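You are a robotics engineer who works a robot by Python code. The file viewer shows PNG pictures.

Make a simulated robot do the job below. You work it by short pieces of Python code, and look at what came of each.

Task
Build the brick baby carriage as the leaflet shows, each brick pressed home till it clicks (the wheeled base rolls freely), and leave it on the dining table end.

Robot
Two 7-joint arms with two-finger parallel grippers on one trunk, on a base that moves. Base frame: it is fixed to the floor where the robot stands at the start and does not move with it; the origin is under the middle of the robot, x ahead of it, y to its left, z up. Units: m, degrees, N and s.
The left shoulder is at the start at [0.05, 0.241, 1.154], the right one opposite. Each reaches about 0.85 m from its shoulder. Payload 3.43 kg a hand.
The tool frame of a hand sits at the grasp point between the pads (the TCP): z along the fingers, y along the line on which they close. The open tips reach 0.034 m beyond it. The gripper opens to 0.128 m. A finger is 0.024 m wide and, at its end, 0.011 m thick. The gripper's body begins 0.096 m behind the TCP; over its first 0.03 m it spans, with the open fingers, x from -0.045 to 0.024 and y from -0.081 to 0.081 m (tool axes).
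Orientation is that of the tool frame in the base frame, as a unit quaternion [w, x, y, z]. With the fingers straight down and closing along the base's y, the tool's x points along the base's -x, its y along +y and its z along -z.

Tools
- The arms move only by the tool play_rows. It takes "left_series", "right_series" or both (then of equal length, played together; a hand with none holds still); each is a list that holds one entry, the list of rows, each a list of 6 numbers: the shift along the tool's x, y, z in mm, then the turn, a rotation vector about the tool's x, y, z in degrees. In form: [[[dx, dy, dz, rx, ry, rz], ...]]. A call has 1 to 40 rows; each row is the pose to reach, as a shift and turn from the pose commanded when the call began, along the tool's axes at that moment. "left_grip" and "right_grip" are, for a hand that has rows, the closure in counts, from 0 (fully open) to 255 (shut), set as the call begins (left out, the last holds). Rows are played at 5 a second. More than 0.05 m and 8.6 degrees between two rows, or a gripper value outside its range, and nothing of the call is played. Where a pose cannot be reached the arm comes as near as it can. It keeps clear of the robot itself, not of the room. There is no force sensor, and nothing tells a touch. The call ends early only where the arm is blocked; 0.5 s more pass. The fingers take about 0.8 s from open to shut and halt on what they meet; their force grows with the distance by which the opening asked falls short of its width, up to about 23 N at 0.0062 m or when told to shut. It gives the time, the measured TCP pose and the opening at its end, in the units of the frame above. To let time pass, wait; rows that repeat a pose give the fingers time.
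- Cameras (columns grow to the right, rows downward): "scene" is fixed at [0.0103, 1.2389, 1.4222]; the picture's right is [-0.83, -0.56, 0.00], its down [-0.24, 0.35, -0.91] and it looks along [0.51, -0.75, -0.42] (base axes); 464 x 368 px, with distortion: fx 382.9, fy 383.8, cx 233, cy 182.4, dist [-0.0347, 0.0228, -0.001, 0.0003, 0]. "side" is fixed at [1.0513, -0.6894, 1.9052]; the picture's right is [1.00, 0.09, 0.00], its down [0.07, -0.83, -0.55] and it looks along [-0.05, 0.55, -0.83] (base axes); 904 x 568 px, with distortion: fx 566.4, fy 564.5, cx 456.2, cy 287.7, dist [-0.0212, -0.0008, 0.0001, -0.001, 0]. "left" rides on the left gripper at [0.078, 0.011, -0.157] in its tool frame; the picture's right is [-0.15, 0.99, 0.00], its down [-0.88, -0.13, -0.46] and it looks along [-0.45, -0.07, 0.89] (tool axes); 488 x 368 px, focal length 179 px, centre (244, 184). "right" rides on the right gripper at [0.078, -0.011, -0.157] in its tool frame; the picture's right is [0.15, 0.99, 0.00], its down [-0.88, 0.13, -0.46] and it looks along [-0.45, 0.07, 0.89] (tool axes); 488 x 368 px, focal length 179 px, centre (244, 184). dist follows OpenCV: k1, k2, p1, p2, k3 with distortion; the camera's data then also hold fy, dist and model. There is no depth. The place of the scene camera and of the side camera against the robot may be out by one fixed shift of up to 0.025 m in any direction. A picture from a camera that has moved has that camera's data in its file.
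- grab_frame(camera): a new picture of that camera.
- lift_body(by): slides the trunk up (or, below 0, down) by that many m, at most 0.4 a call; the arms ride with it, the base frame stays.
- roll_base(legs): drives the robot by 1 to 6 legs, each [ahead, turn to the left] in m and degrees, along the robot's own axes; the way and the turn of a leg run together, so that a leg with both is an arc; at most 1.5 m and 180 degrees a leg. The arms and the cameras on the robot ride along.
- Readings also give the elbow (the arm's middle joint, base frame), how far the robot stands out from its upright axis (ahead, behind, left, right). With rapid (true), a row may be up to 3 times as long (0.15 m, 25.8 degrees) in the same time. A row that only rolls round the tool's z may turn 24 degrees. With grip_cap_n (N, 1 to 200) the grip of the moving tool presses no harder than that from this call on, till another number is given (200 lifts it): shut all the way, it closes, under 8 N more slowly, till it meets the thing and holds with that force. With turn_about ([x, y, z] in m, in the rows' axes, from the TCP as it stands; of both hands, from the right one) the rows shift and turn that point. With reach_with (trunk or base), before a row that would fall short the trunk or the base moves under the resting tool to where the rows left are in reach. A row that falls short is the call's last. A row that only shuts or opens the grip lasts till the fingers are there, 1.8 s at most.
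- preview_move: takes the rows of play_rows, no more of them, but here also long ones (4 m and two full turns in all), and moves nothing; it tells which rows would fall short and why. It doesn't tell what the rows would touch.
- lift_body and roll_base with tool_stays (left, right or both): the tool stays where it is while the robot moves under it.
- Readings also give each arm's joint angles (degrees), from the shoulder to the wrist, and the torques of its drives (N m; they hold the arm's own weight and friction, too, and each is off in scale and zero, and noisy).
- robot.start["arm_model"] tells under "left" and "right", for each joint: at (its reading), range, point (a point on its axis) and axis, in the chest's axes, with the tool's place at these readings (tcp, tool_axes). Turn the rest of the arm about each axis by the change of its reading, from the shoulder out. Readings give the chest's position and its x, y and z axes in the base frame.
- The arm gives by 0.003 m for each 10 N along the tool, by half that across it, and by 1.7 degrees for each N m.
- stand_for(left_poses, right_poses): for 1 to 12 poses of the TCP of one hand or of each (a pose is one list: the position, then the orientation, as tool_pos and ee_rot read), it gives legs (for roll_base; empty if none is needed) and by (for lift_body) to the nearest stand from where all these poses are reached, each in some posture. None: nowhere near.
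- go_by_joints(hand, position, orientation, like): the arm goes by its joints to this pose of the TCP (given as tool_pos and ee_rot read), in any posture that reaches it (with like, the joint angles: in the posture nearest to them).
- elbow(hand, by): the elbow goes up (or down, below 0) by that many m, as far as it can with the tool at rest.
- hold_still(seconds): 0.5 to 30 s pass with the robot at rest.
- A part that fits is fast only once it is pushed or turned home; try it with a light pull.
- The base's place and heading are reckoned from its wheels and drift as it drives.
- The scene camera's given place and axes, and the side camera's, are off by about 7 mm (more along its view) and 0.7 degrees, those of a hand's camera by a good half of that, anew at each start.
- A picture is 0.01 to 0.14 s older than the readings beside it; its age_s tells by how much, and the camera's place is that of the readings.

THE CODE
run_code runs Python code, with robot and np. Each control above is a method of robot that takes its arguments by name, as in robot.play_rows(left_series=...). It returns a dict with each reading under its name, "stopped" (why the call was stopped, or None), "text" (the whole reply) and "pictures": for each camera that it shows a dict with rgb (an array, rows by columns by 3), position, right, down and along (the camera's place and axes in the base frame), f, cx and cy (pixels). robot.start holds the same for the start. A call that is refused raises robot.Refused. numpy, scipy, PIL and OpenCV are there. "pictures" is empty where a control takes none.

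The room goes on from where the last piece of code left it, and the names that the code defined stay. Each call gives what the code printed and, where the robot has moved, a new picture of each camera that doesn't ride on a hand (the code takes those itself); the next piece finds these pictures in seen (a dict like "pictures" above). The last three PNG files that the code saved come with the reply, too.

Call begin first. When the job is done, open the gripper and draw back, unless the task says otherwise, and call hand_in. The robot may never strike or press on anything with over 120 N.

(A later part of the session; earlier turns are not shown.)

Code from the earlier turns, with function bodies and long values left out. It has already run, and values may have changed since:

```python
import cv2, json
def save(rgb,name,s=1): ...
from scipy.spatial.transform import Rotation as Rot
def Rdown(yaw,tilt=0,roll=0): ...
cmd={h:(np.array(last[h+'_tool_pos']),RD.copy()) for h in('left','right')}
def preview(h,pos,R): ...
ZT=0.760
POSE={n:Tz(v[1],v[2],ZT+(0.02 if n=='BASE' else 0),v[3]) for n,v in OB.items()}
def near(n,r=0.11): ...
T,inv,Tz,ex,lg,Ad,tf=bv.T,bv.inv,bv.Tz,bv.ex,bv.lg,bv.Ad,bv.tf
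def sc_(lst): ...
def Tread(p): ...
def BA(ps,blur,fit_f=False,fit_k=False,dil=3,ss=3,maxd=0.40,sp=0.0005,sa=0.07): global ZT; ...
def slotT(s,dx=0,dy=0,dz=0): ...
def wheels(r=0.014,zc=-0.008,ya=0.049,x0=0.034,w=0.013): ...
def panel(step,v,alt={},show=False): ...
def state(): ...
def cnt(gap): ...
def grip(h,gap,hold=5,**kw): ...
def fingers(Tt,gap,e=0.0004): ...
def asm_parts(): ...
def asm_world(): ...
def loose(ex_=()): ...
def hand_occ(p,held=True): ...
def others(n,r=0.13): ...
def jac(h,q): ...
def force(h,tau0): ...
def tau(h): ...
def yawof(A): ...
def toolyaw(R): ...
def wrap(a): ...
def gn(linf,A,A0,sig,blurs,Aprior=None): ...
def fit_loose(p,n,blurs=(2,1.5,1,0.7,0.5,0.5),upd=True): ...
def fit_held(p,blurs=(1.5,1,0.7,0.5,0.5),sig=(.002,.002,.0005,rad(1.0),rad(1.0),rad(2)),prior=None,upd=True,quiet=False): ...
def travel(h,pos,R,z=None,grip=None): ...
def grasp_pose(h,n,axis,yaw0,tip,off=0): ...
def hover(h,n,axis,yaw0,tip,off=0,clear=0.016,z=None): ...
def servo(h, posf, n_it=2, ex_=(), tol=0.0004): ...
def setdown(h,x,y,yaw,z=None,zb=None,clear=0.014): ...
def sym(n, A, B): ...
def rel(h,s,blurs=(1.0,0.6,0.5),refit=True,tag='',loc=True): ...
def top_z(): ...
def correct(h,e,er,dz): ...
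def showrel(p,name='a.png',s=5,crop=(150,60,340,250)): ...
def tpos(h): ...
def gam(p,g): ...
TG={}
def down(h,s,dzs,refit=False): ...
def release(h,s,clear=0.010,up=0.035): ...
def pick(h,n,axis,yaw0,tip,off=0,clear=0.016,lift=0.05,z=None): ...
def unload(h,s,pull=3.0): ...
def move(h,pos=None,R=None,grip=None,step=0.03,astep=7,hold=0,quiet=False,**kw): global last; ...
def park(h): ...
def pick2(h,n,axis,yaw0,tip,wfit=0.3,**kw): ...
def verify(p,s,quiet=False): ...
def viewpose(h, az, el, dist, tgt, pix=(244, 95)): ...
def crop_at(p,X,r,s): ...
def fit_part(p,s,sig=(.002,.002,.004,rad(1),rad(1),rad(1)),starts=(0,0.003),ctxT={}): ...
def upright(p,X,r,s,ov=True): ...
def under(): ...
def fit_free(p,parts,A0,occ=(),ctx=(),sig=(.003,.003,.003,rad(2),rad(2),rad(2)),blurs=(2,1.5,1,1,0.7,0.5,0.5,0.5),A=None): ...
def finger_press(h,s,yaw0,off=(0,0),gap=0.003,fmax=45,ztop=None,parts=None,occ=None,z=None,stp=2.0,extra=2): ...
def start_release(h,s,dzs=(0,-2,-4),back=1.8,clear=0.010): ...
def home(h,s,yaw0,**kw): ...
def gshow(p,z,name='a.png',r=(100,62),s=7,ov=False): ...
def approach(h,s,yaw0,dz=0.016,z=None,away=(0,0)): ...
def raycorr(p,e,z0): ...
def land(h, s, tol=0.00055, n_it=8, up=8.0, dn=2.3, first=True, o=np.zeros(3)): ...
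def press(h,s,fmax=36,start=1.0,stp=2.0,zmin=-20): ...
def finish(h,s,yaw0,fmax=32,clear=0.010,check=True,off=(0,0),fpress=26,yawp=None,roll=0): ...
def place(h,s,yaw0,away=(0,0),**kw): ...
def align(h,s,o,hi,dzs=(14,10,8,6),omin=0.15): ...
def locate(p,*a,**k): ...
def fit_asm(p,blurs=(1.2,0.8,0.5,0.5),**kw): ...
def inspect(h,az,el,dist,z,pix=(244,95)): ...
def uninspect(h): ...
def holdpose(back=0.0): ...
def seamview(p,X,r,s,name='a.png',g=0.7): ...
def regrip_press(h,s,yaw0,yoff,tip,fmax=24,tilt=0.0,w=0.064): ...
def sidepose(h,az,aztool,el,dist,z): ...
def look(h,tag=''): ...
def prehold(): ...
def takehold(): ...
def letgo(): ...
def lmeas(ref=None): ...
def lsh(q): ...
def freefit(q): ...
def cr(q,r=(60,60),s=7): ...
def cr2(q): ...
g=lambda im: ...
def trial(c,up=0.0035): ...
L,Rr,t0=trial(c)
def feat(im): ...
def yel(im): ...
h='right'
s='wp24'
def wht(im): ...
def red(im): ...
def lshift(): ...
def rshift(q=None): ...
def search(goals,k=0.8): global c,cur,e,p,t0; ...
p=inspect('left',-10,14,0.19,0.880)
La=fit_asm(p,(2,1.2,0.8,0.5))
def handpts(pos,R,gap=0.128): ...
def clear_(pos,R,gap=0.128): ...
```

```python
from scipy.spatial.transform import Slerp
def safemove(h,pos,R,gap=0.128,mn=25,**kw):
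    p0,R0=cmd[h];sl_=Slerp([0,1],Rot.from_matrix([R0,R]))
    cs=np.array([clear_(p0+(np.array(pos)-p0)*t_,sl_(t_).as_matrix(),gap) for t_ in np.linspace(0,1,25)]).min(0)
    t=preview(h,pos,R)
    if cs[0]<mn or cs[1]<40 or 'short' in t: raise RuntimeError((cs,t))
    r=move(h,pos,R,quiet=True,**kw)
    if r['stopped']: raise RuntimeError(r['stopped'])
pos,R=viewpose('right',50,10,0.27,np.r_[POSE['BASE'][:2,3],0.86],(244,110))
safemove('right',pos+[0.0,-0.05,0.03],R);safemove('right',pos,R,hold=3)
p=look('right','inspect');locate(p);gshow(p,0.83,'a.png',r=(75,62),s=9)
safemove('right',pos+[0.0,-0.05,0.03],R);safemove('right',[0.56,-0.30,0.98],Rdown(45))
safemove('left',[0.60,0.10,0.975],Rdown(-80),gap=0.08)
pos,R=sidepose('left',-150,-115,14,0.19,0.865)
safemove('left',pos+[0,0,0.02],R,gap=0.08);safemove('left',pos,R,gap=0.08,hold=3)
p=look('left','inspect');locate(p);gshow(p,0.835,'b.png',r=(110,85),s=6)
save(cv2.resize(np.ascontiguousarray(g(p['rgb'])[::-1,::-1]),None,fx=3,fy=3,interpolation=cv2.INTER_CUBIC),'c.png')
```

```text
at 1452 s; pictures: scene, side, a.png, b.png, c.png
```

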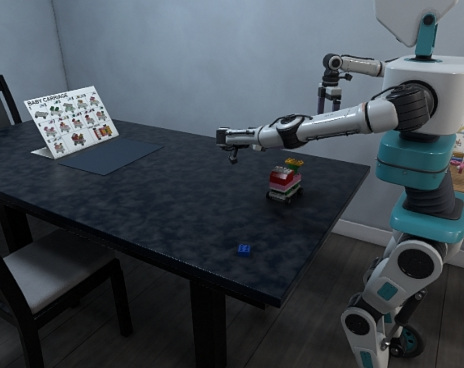

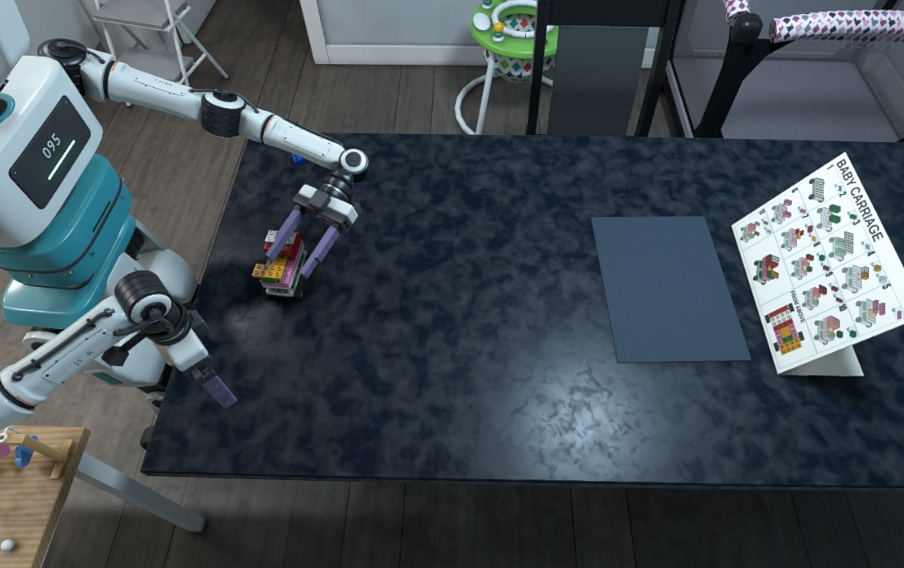

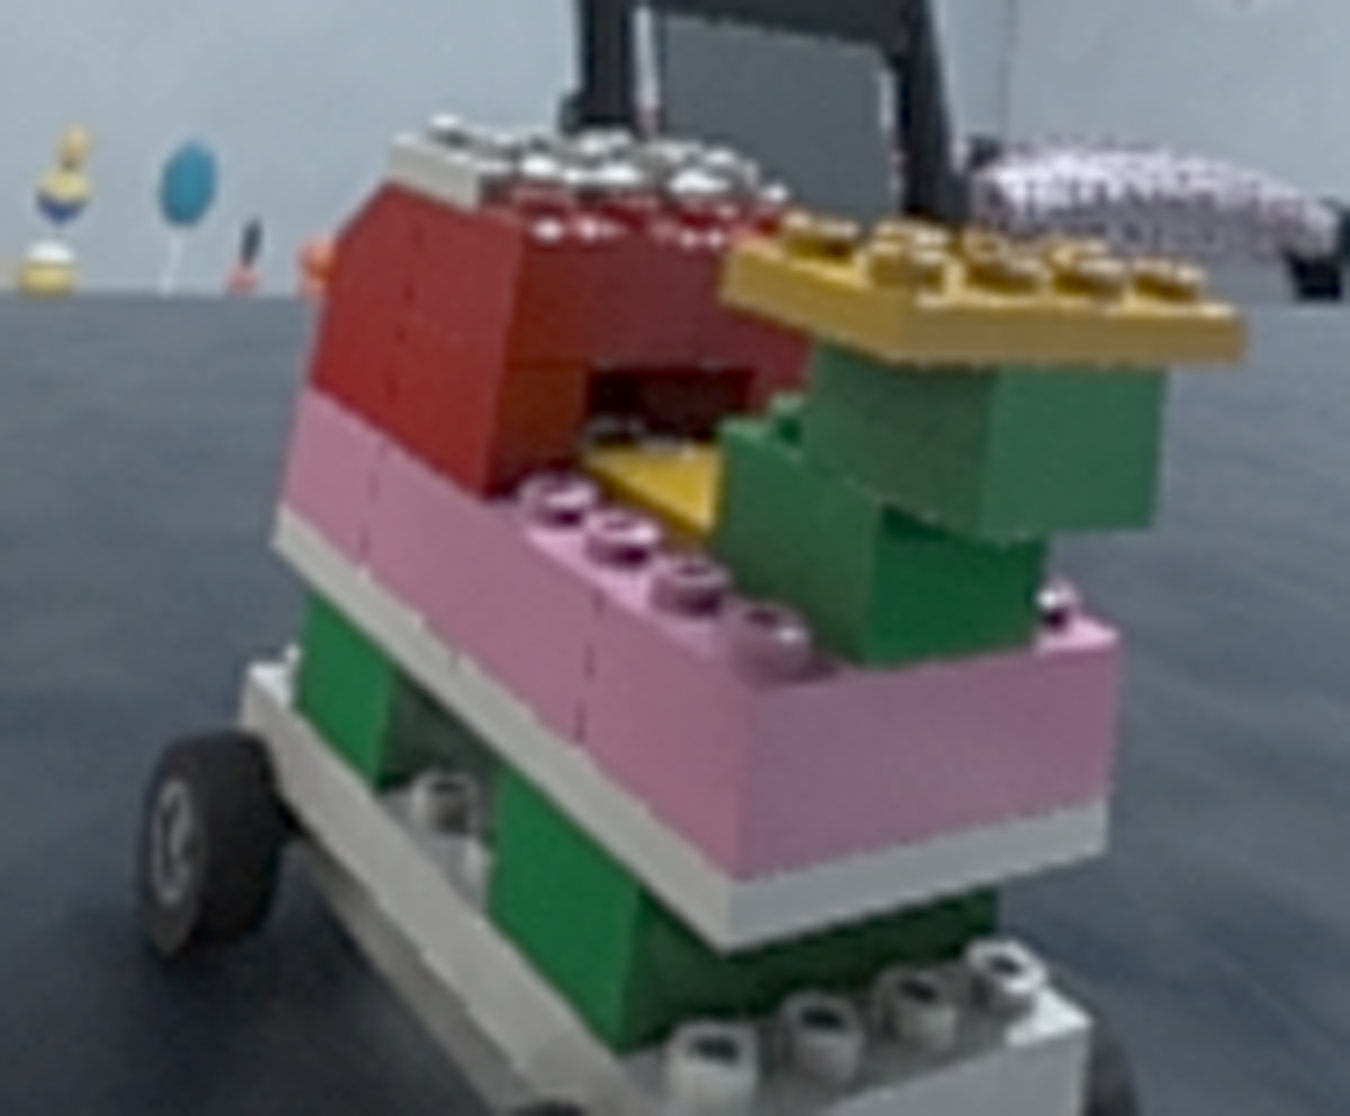

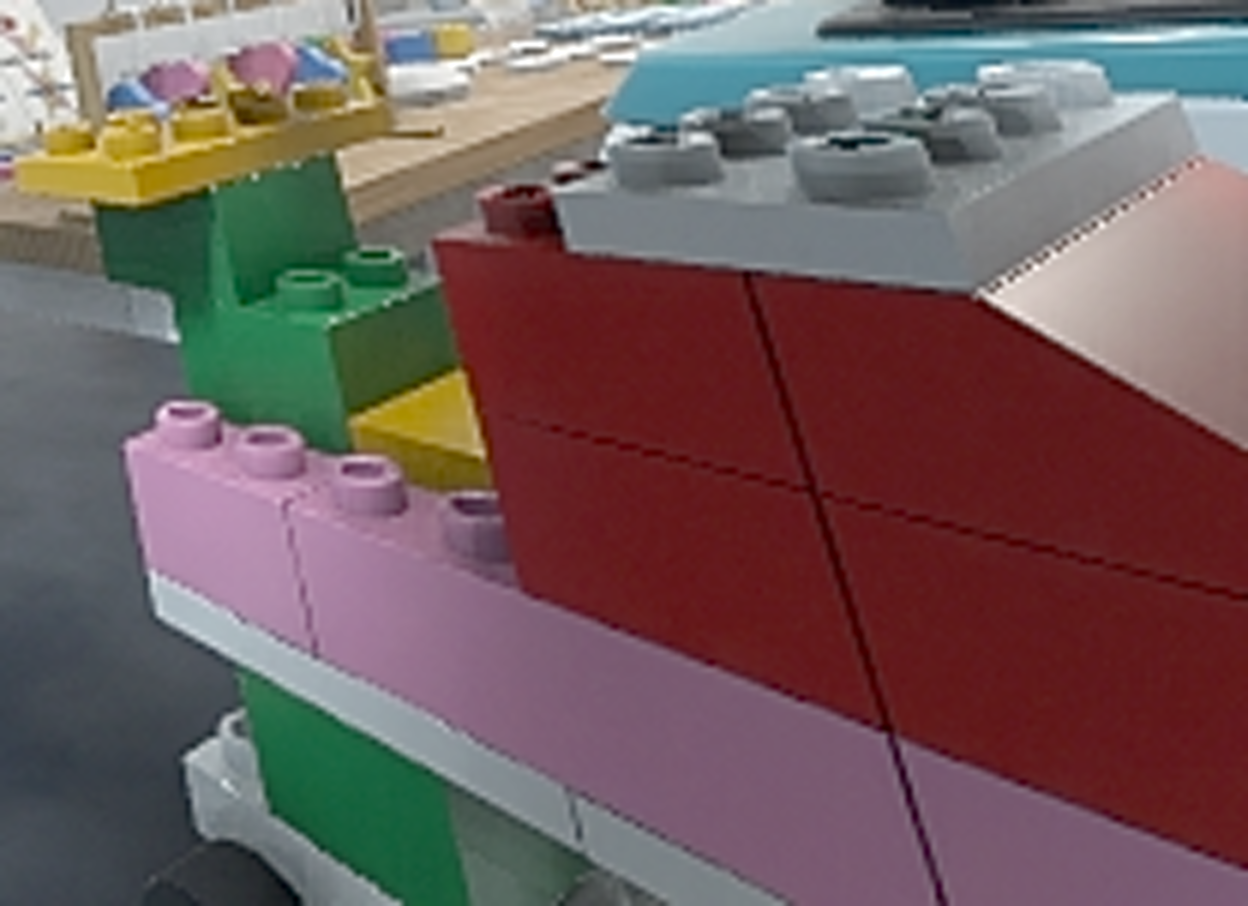

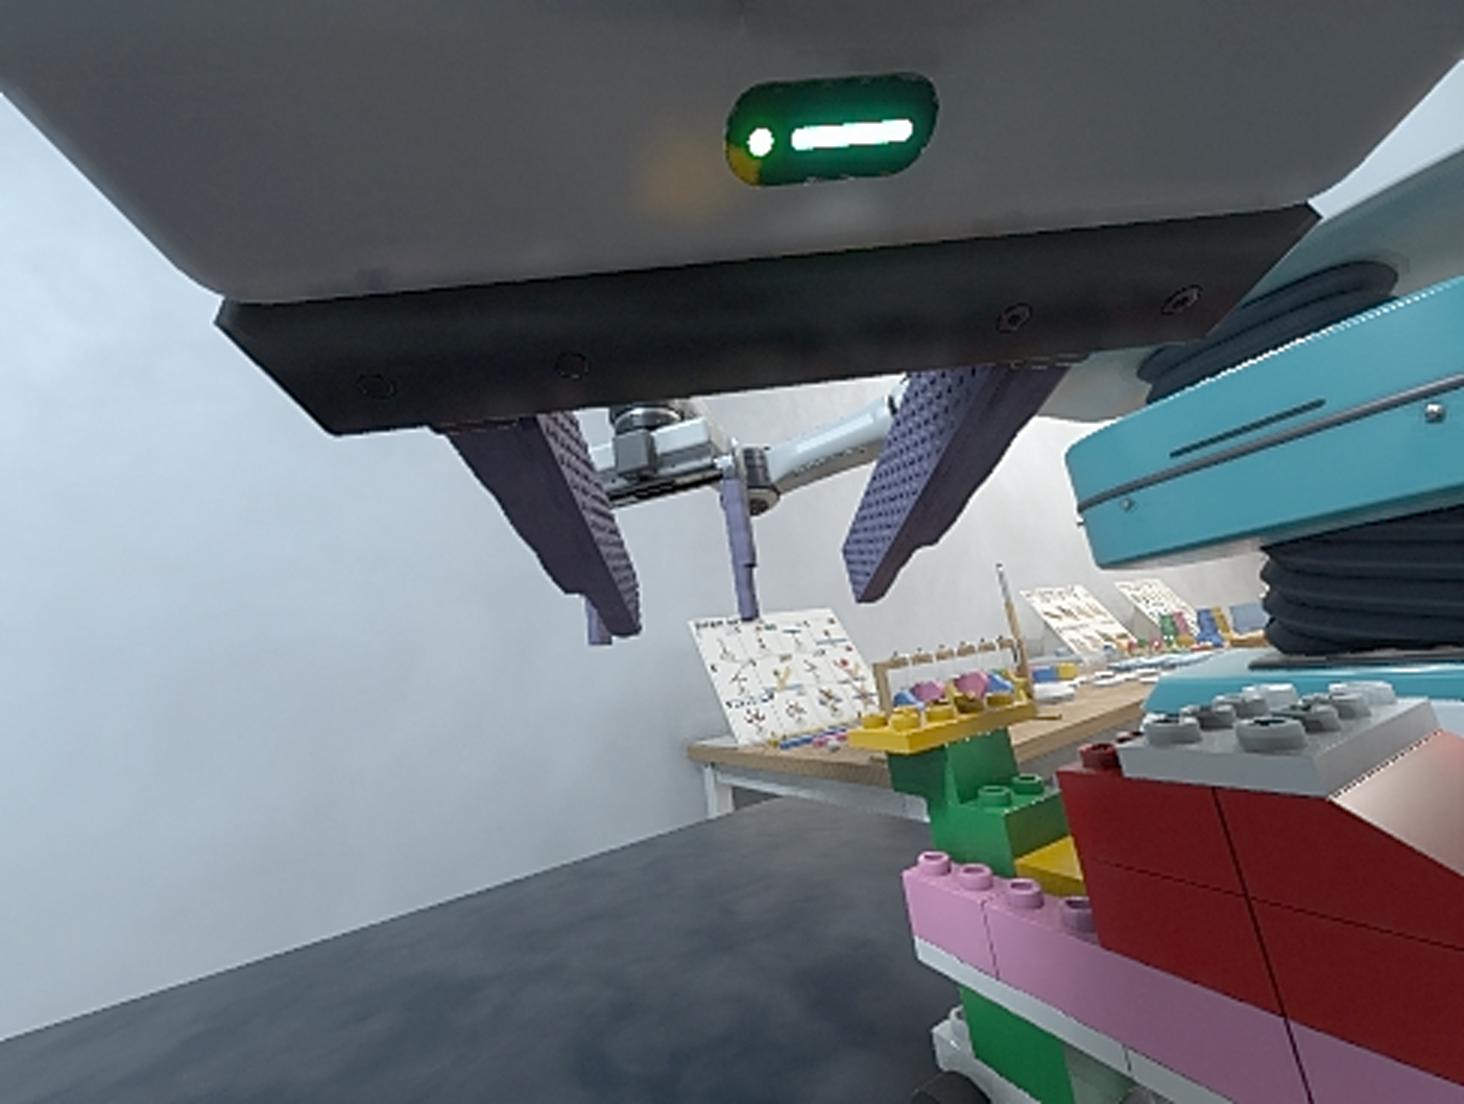

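```python
safemove('left',pos+[0,0,0.025],R,gap=0.08);safemove('left',[0.60,0.10,0.985],Rdown(-80),gap=0.08)
safemove('left',[0.54,0.36,0.99],Rdown(-45),grip=0,hold=5)
move('right',grip=0,hold=5,quiet=True)
a1=robot.grab_frame(camera='side')['pictures']['side']['rgb']
r=robot.hold_still(seconds=3)
a2=robot.grab_frame(camera='side')['pictures']['side']['rgb']
print(r['text'][:900])
z=lambda im:cv2.resize(np.ascontiguousarray(im[215:315,235:335]),None,fx=7,fy=7,interpolation=cv2.INTER_CUBIC)
save(np.hstack([z(a1),z(a2)]),'a.png')
lf=np.rot90(a2[140:385,725:904],1)
save(cv2.resize(np.ascontiguousarray(lf),None,fx=6,fy=6,interpolation=cv2.INTER_CUBIC),'b.png')
import glob,os
print(sorted(glob.glob('*.png')+glob.glob('/tmp/*.png'))[:60])
```

```text
time_s: 1464.5
left_tool_pos: [0.537, 0.3575, 0.9884]
left_ee_rot: [-0.001, 0.383, 0.924, 0.001]
left_finger_gap: 0.1275
left_joint angles: [109.4, 69.6, -107.4, 108.1, 96.5, -88.9, -7.4]
left_joint torques: [11.31, -2.93, 6.02, -0.76, -0.01, 0.03, -0.08]
left_elbow: [0.289, 0.5263, 1.2294]
right_tool_pos: [0.559, -0.2998, 0.9798]
right_ee_rot: [0.001, -0.382, 0.924, 0.0]
right_finger_gap: 0.1279
right_joint angles: [80.7, 59.0, -73.7, 105.6, 87.6, -99.2, 0.5]
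right_joint torques: [16.89, 1.64, 5.75, -0.12, -0.09, 0.0, 0.02]
right_elbow: [0.3357, -0.5013, 1.1682]
trunk travel left (down, up): [-0.362, 0.039]
robot x, y, heading: [0.1113, 0.0031, -0.3]
stands out: [0.512, 0.28, 0.591, 0.565]
chest position: [0.1142, 0.0002, 1.1916]
chest axes: [[1.0, -0.0043, 0.0], [0.0043, 1.0, 0.0], [0.0, 0.0, 1.0]]
['a.png', 'b.png', 'c.png', 'leaf.png', 'leaf2.png', 'left.png', 'rect.png', 'right.png']
at 1465 s; pictures: scene, side, a.png, b.png
```

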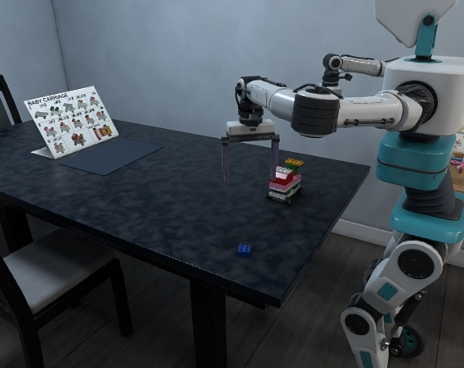

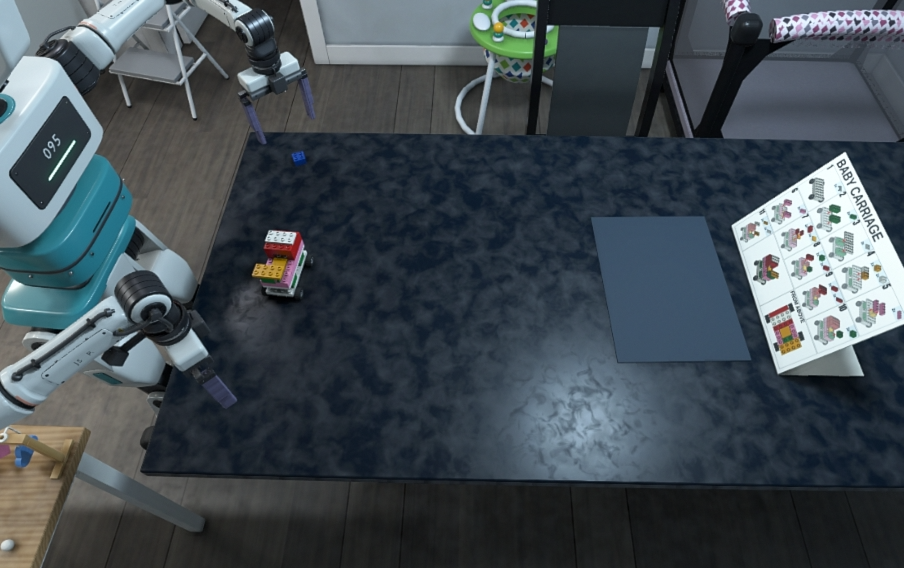

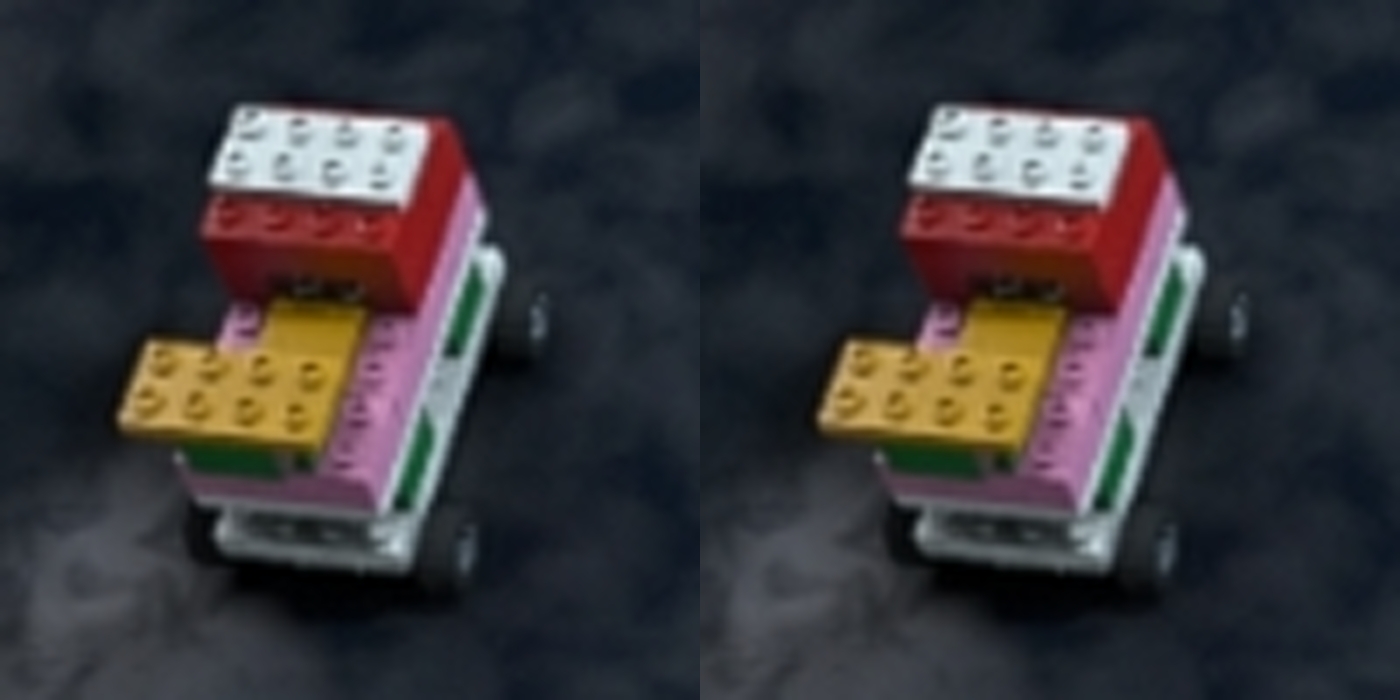

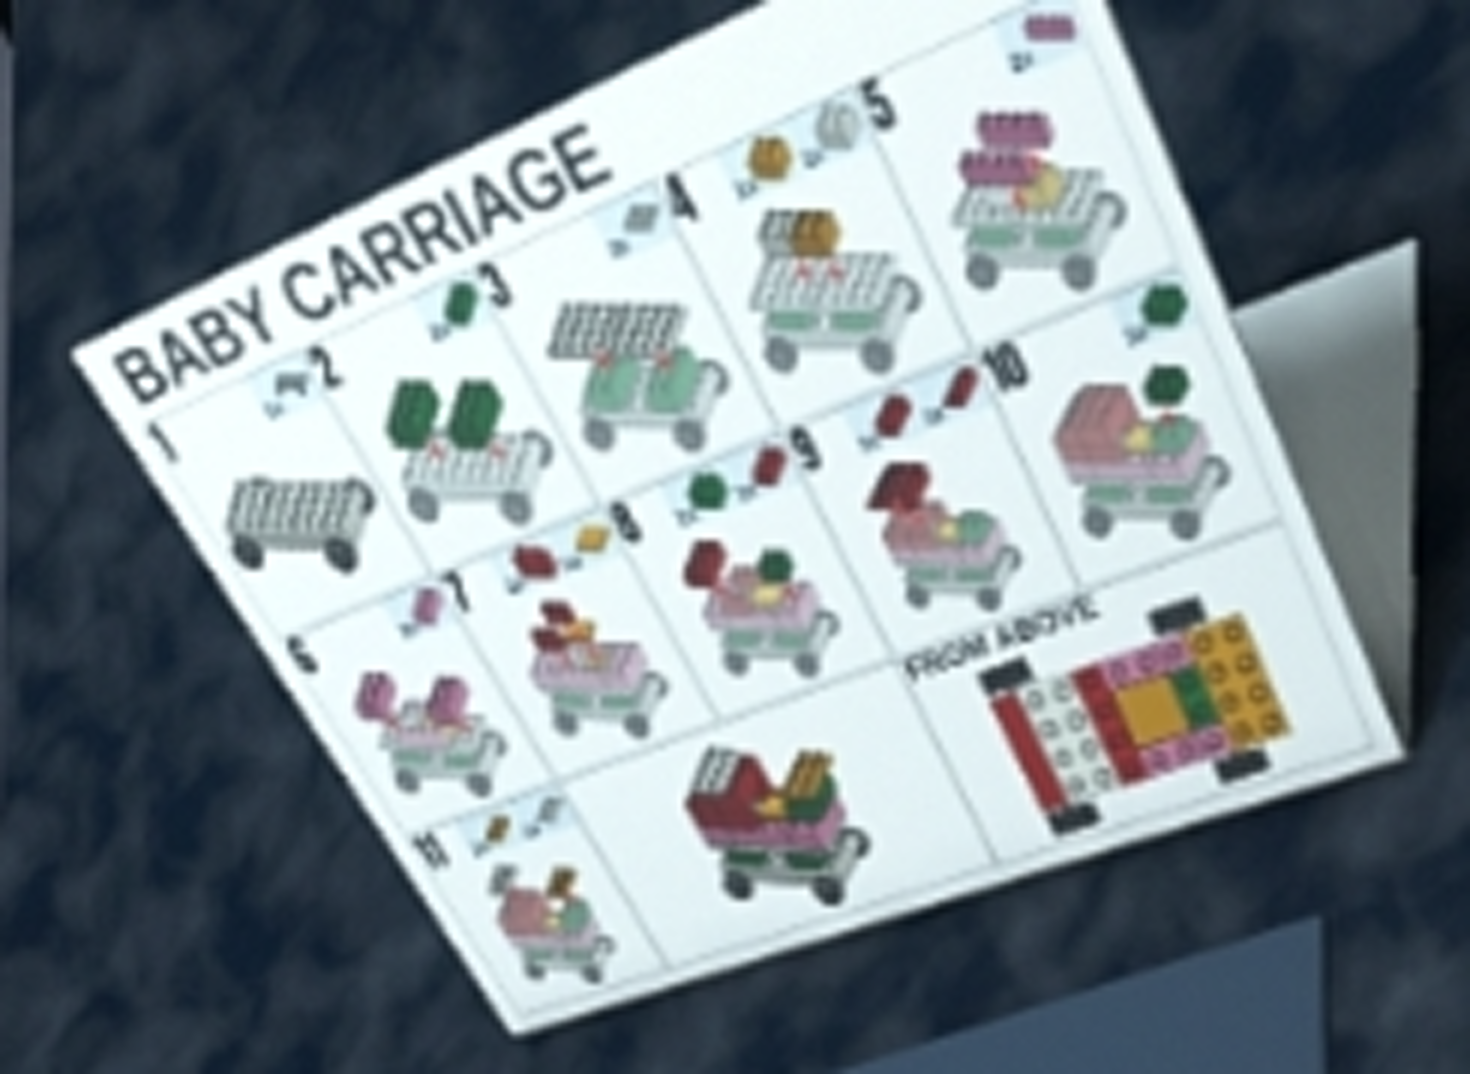

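Request:
hand_in()

```text
Handed in.
```

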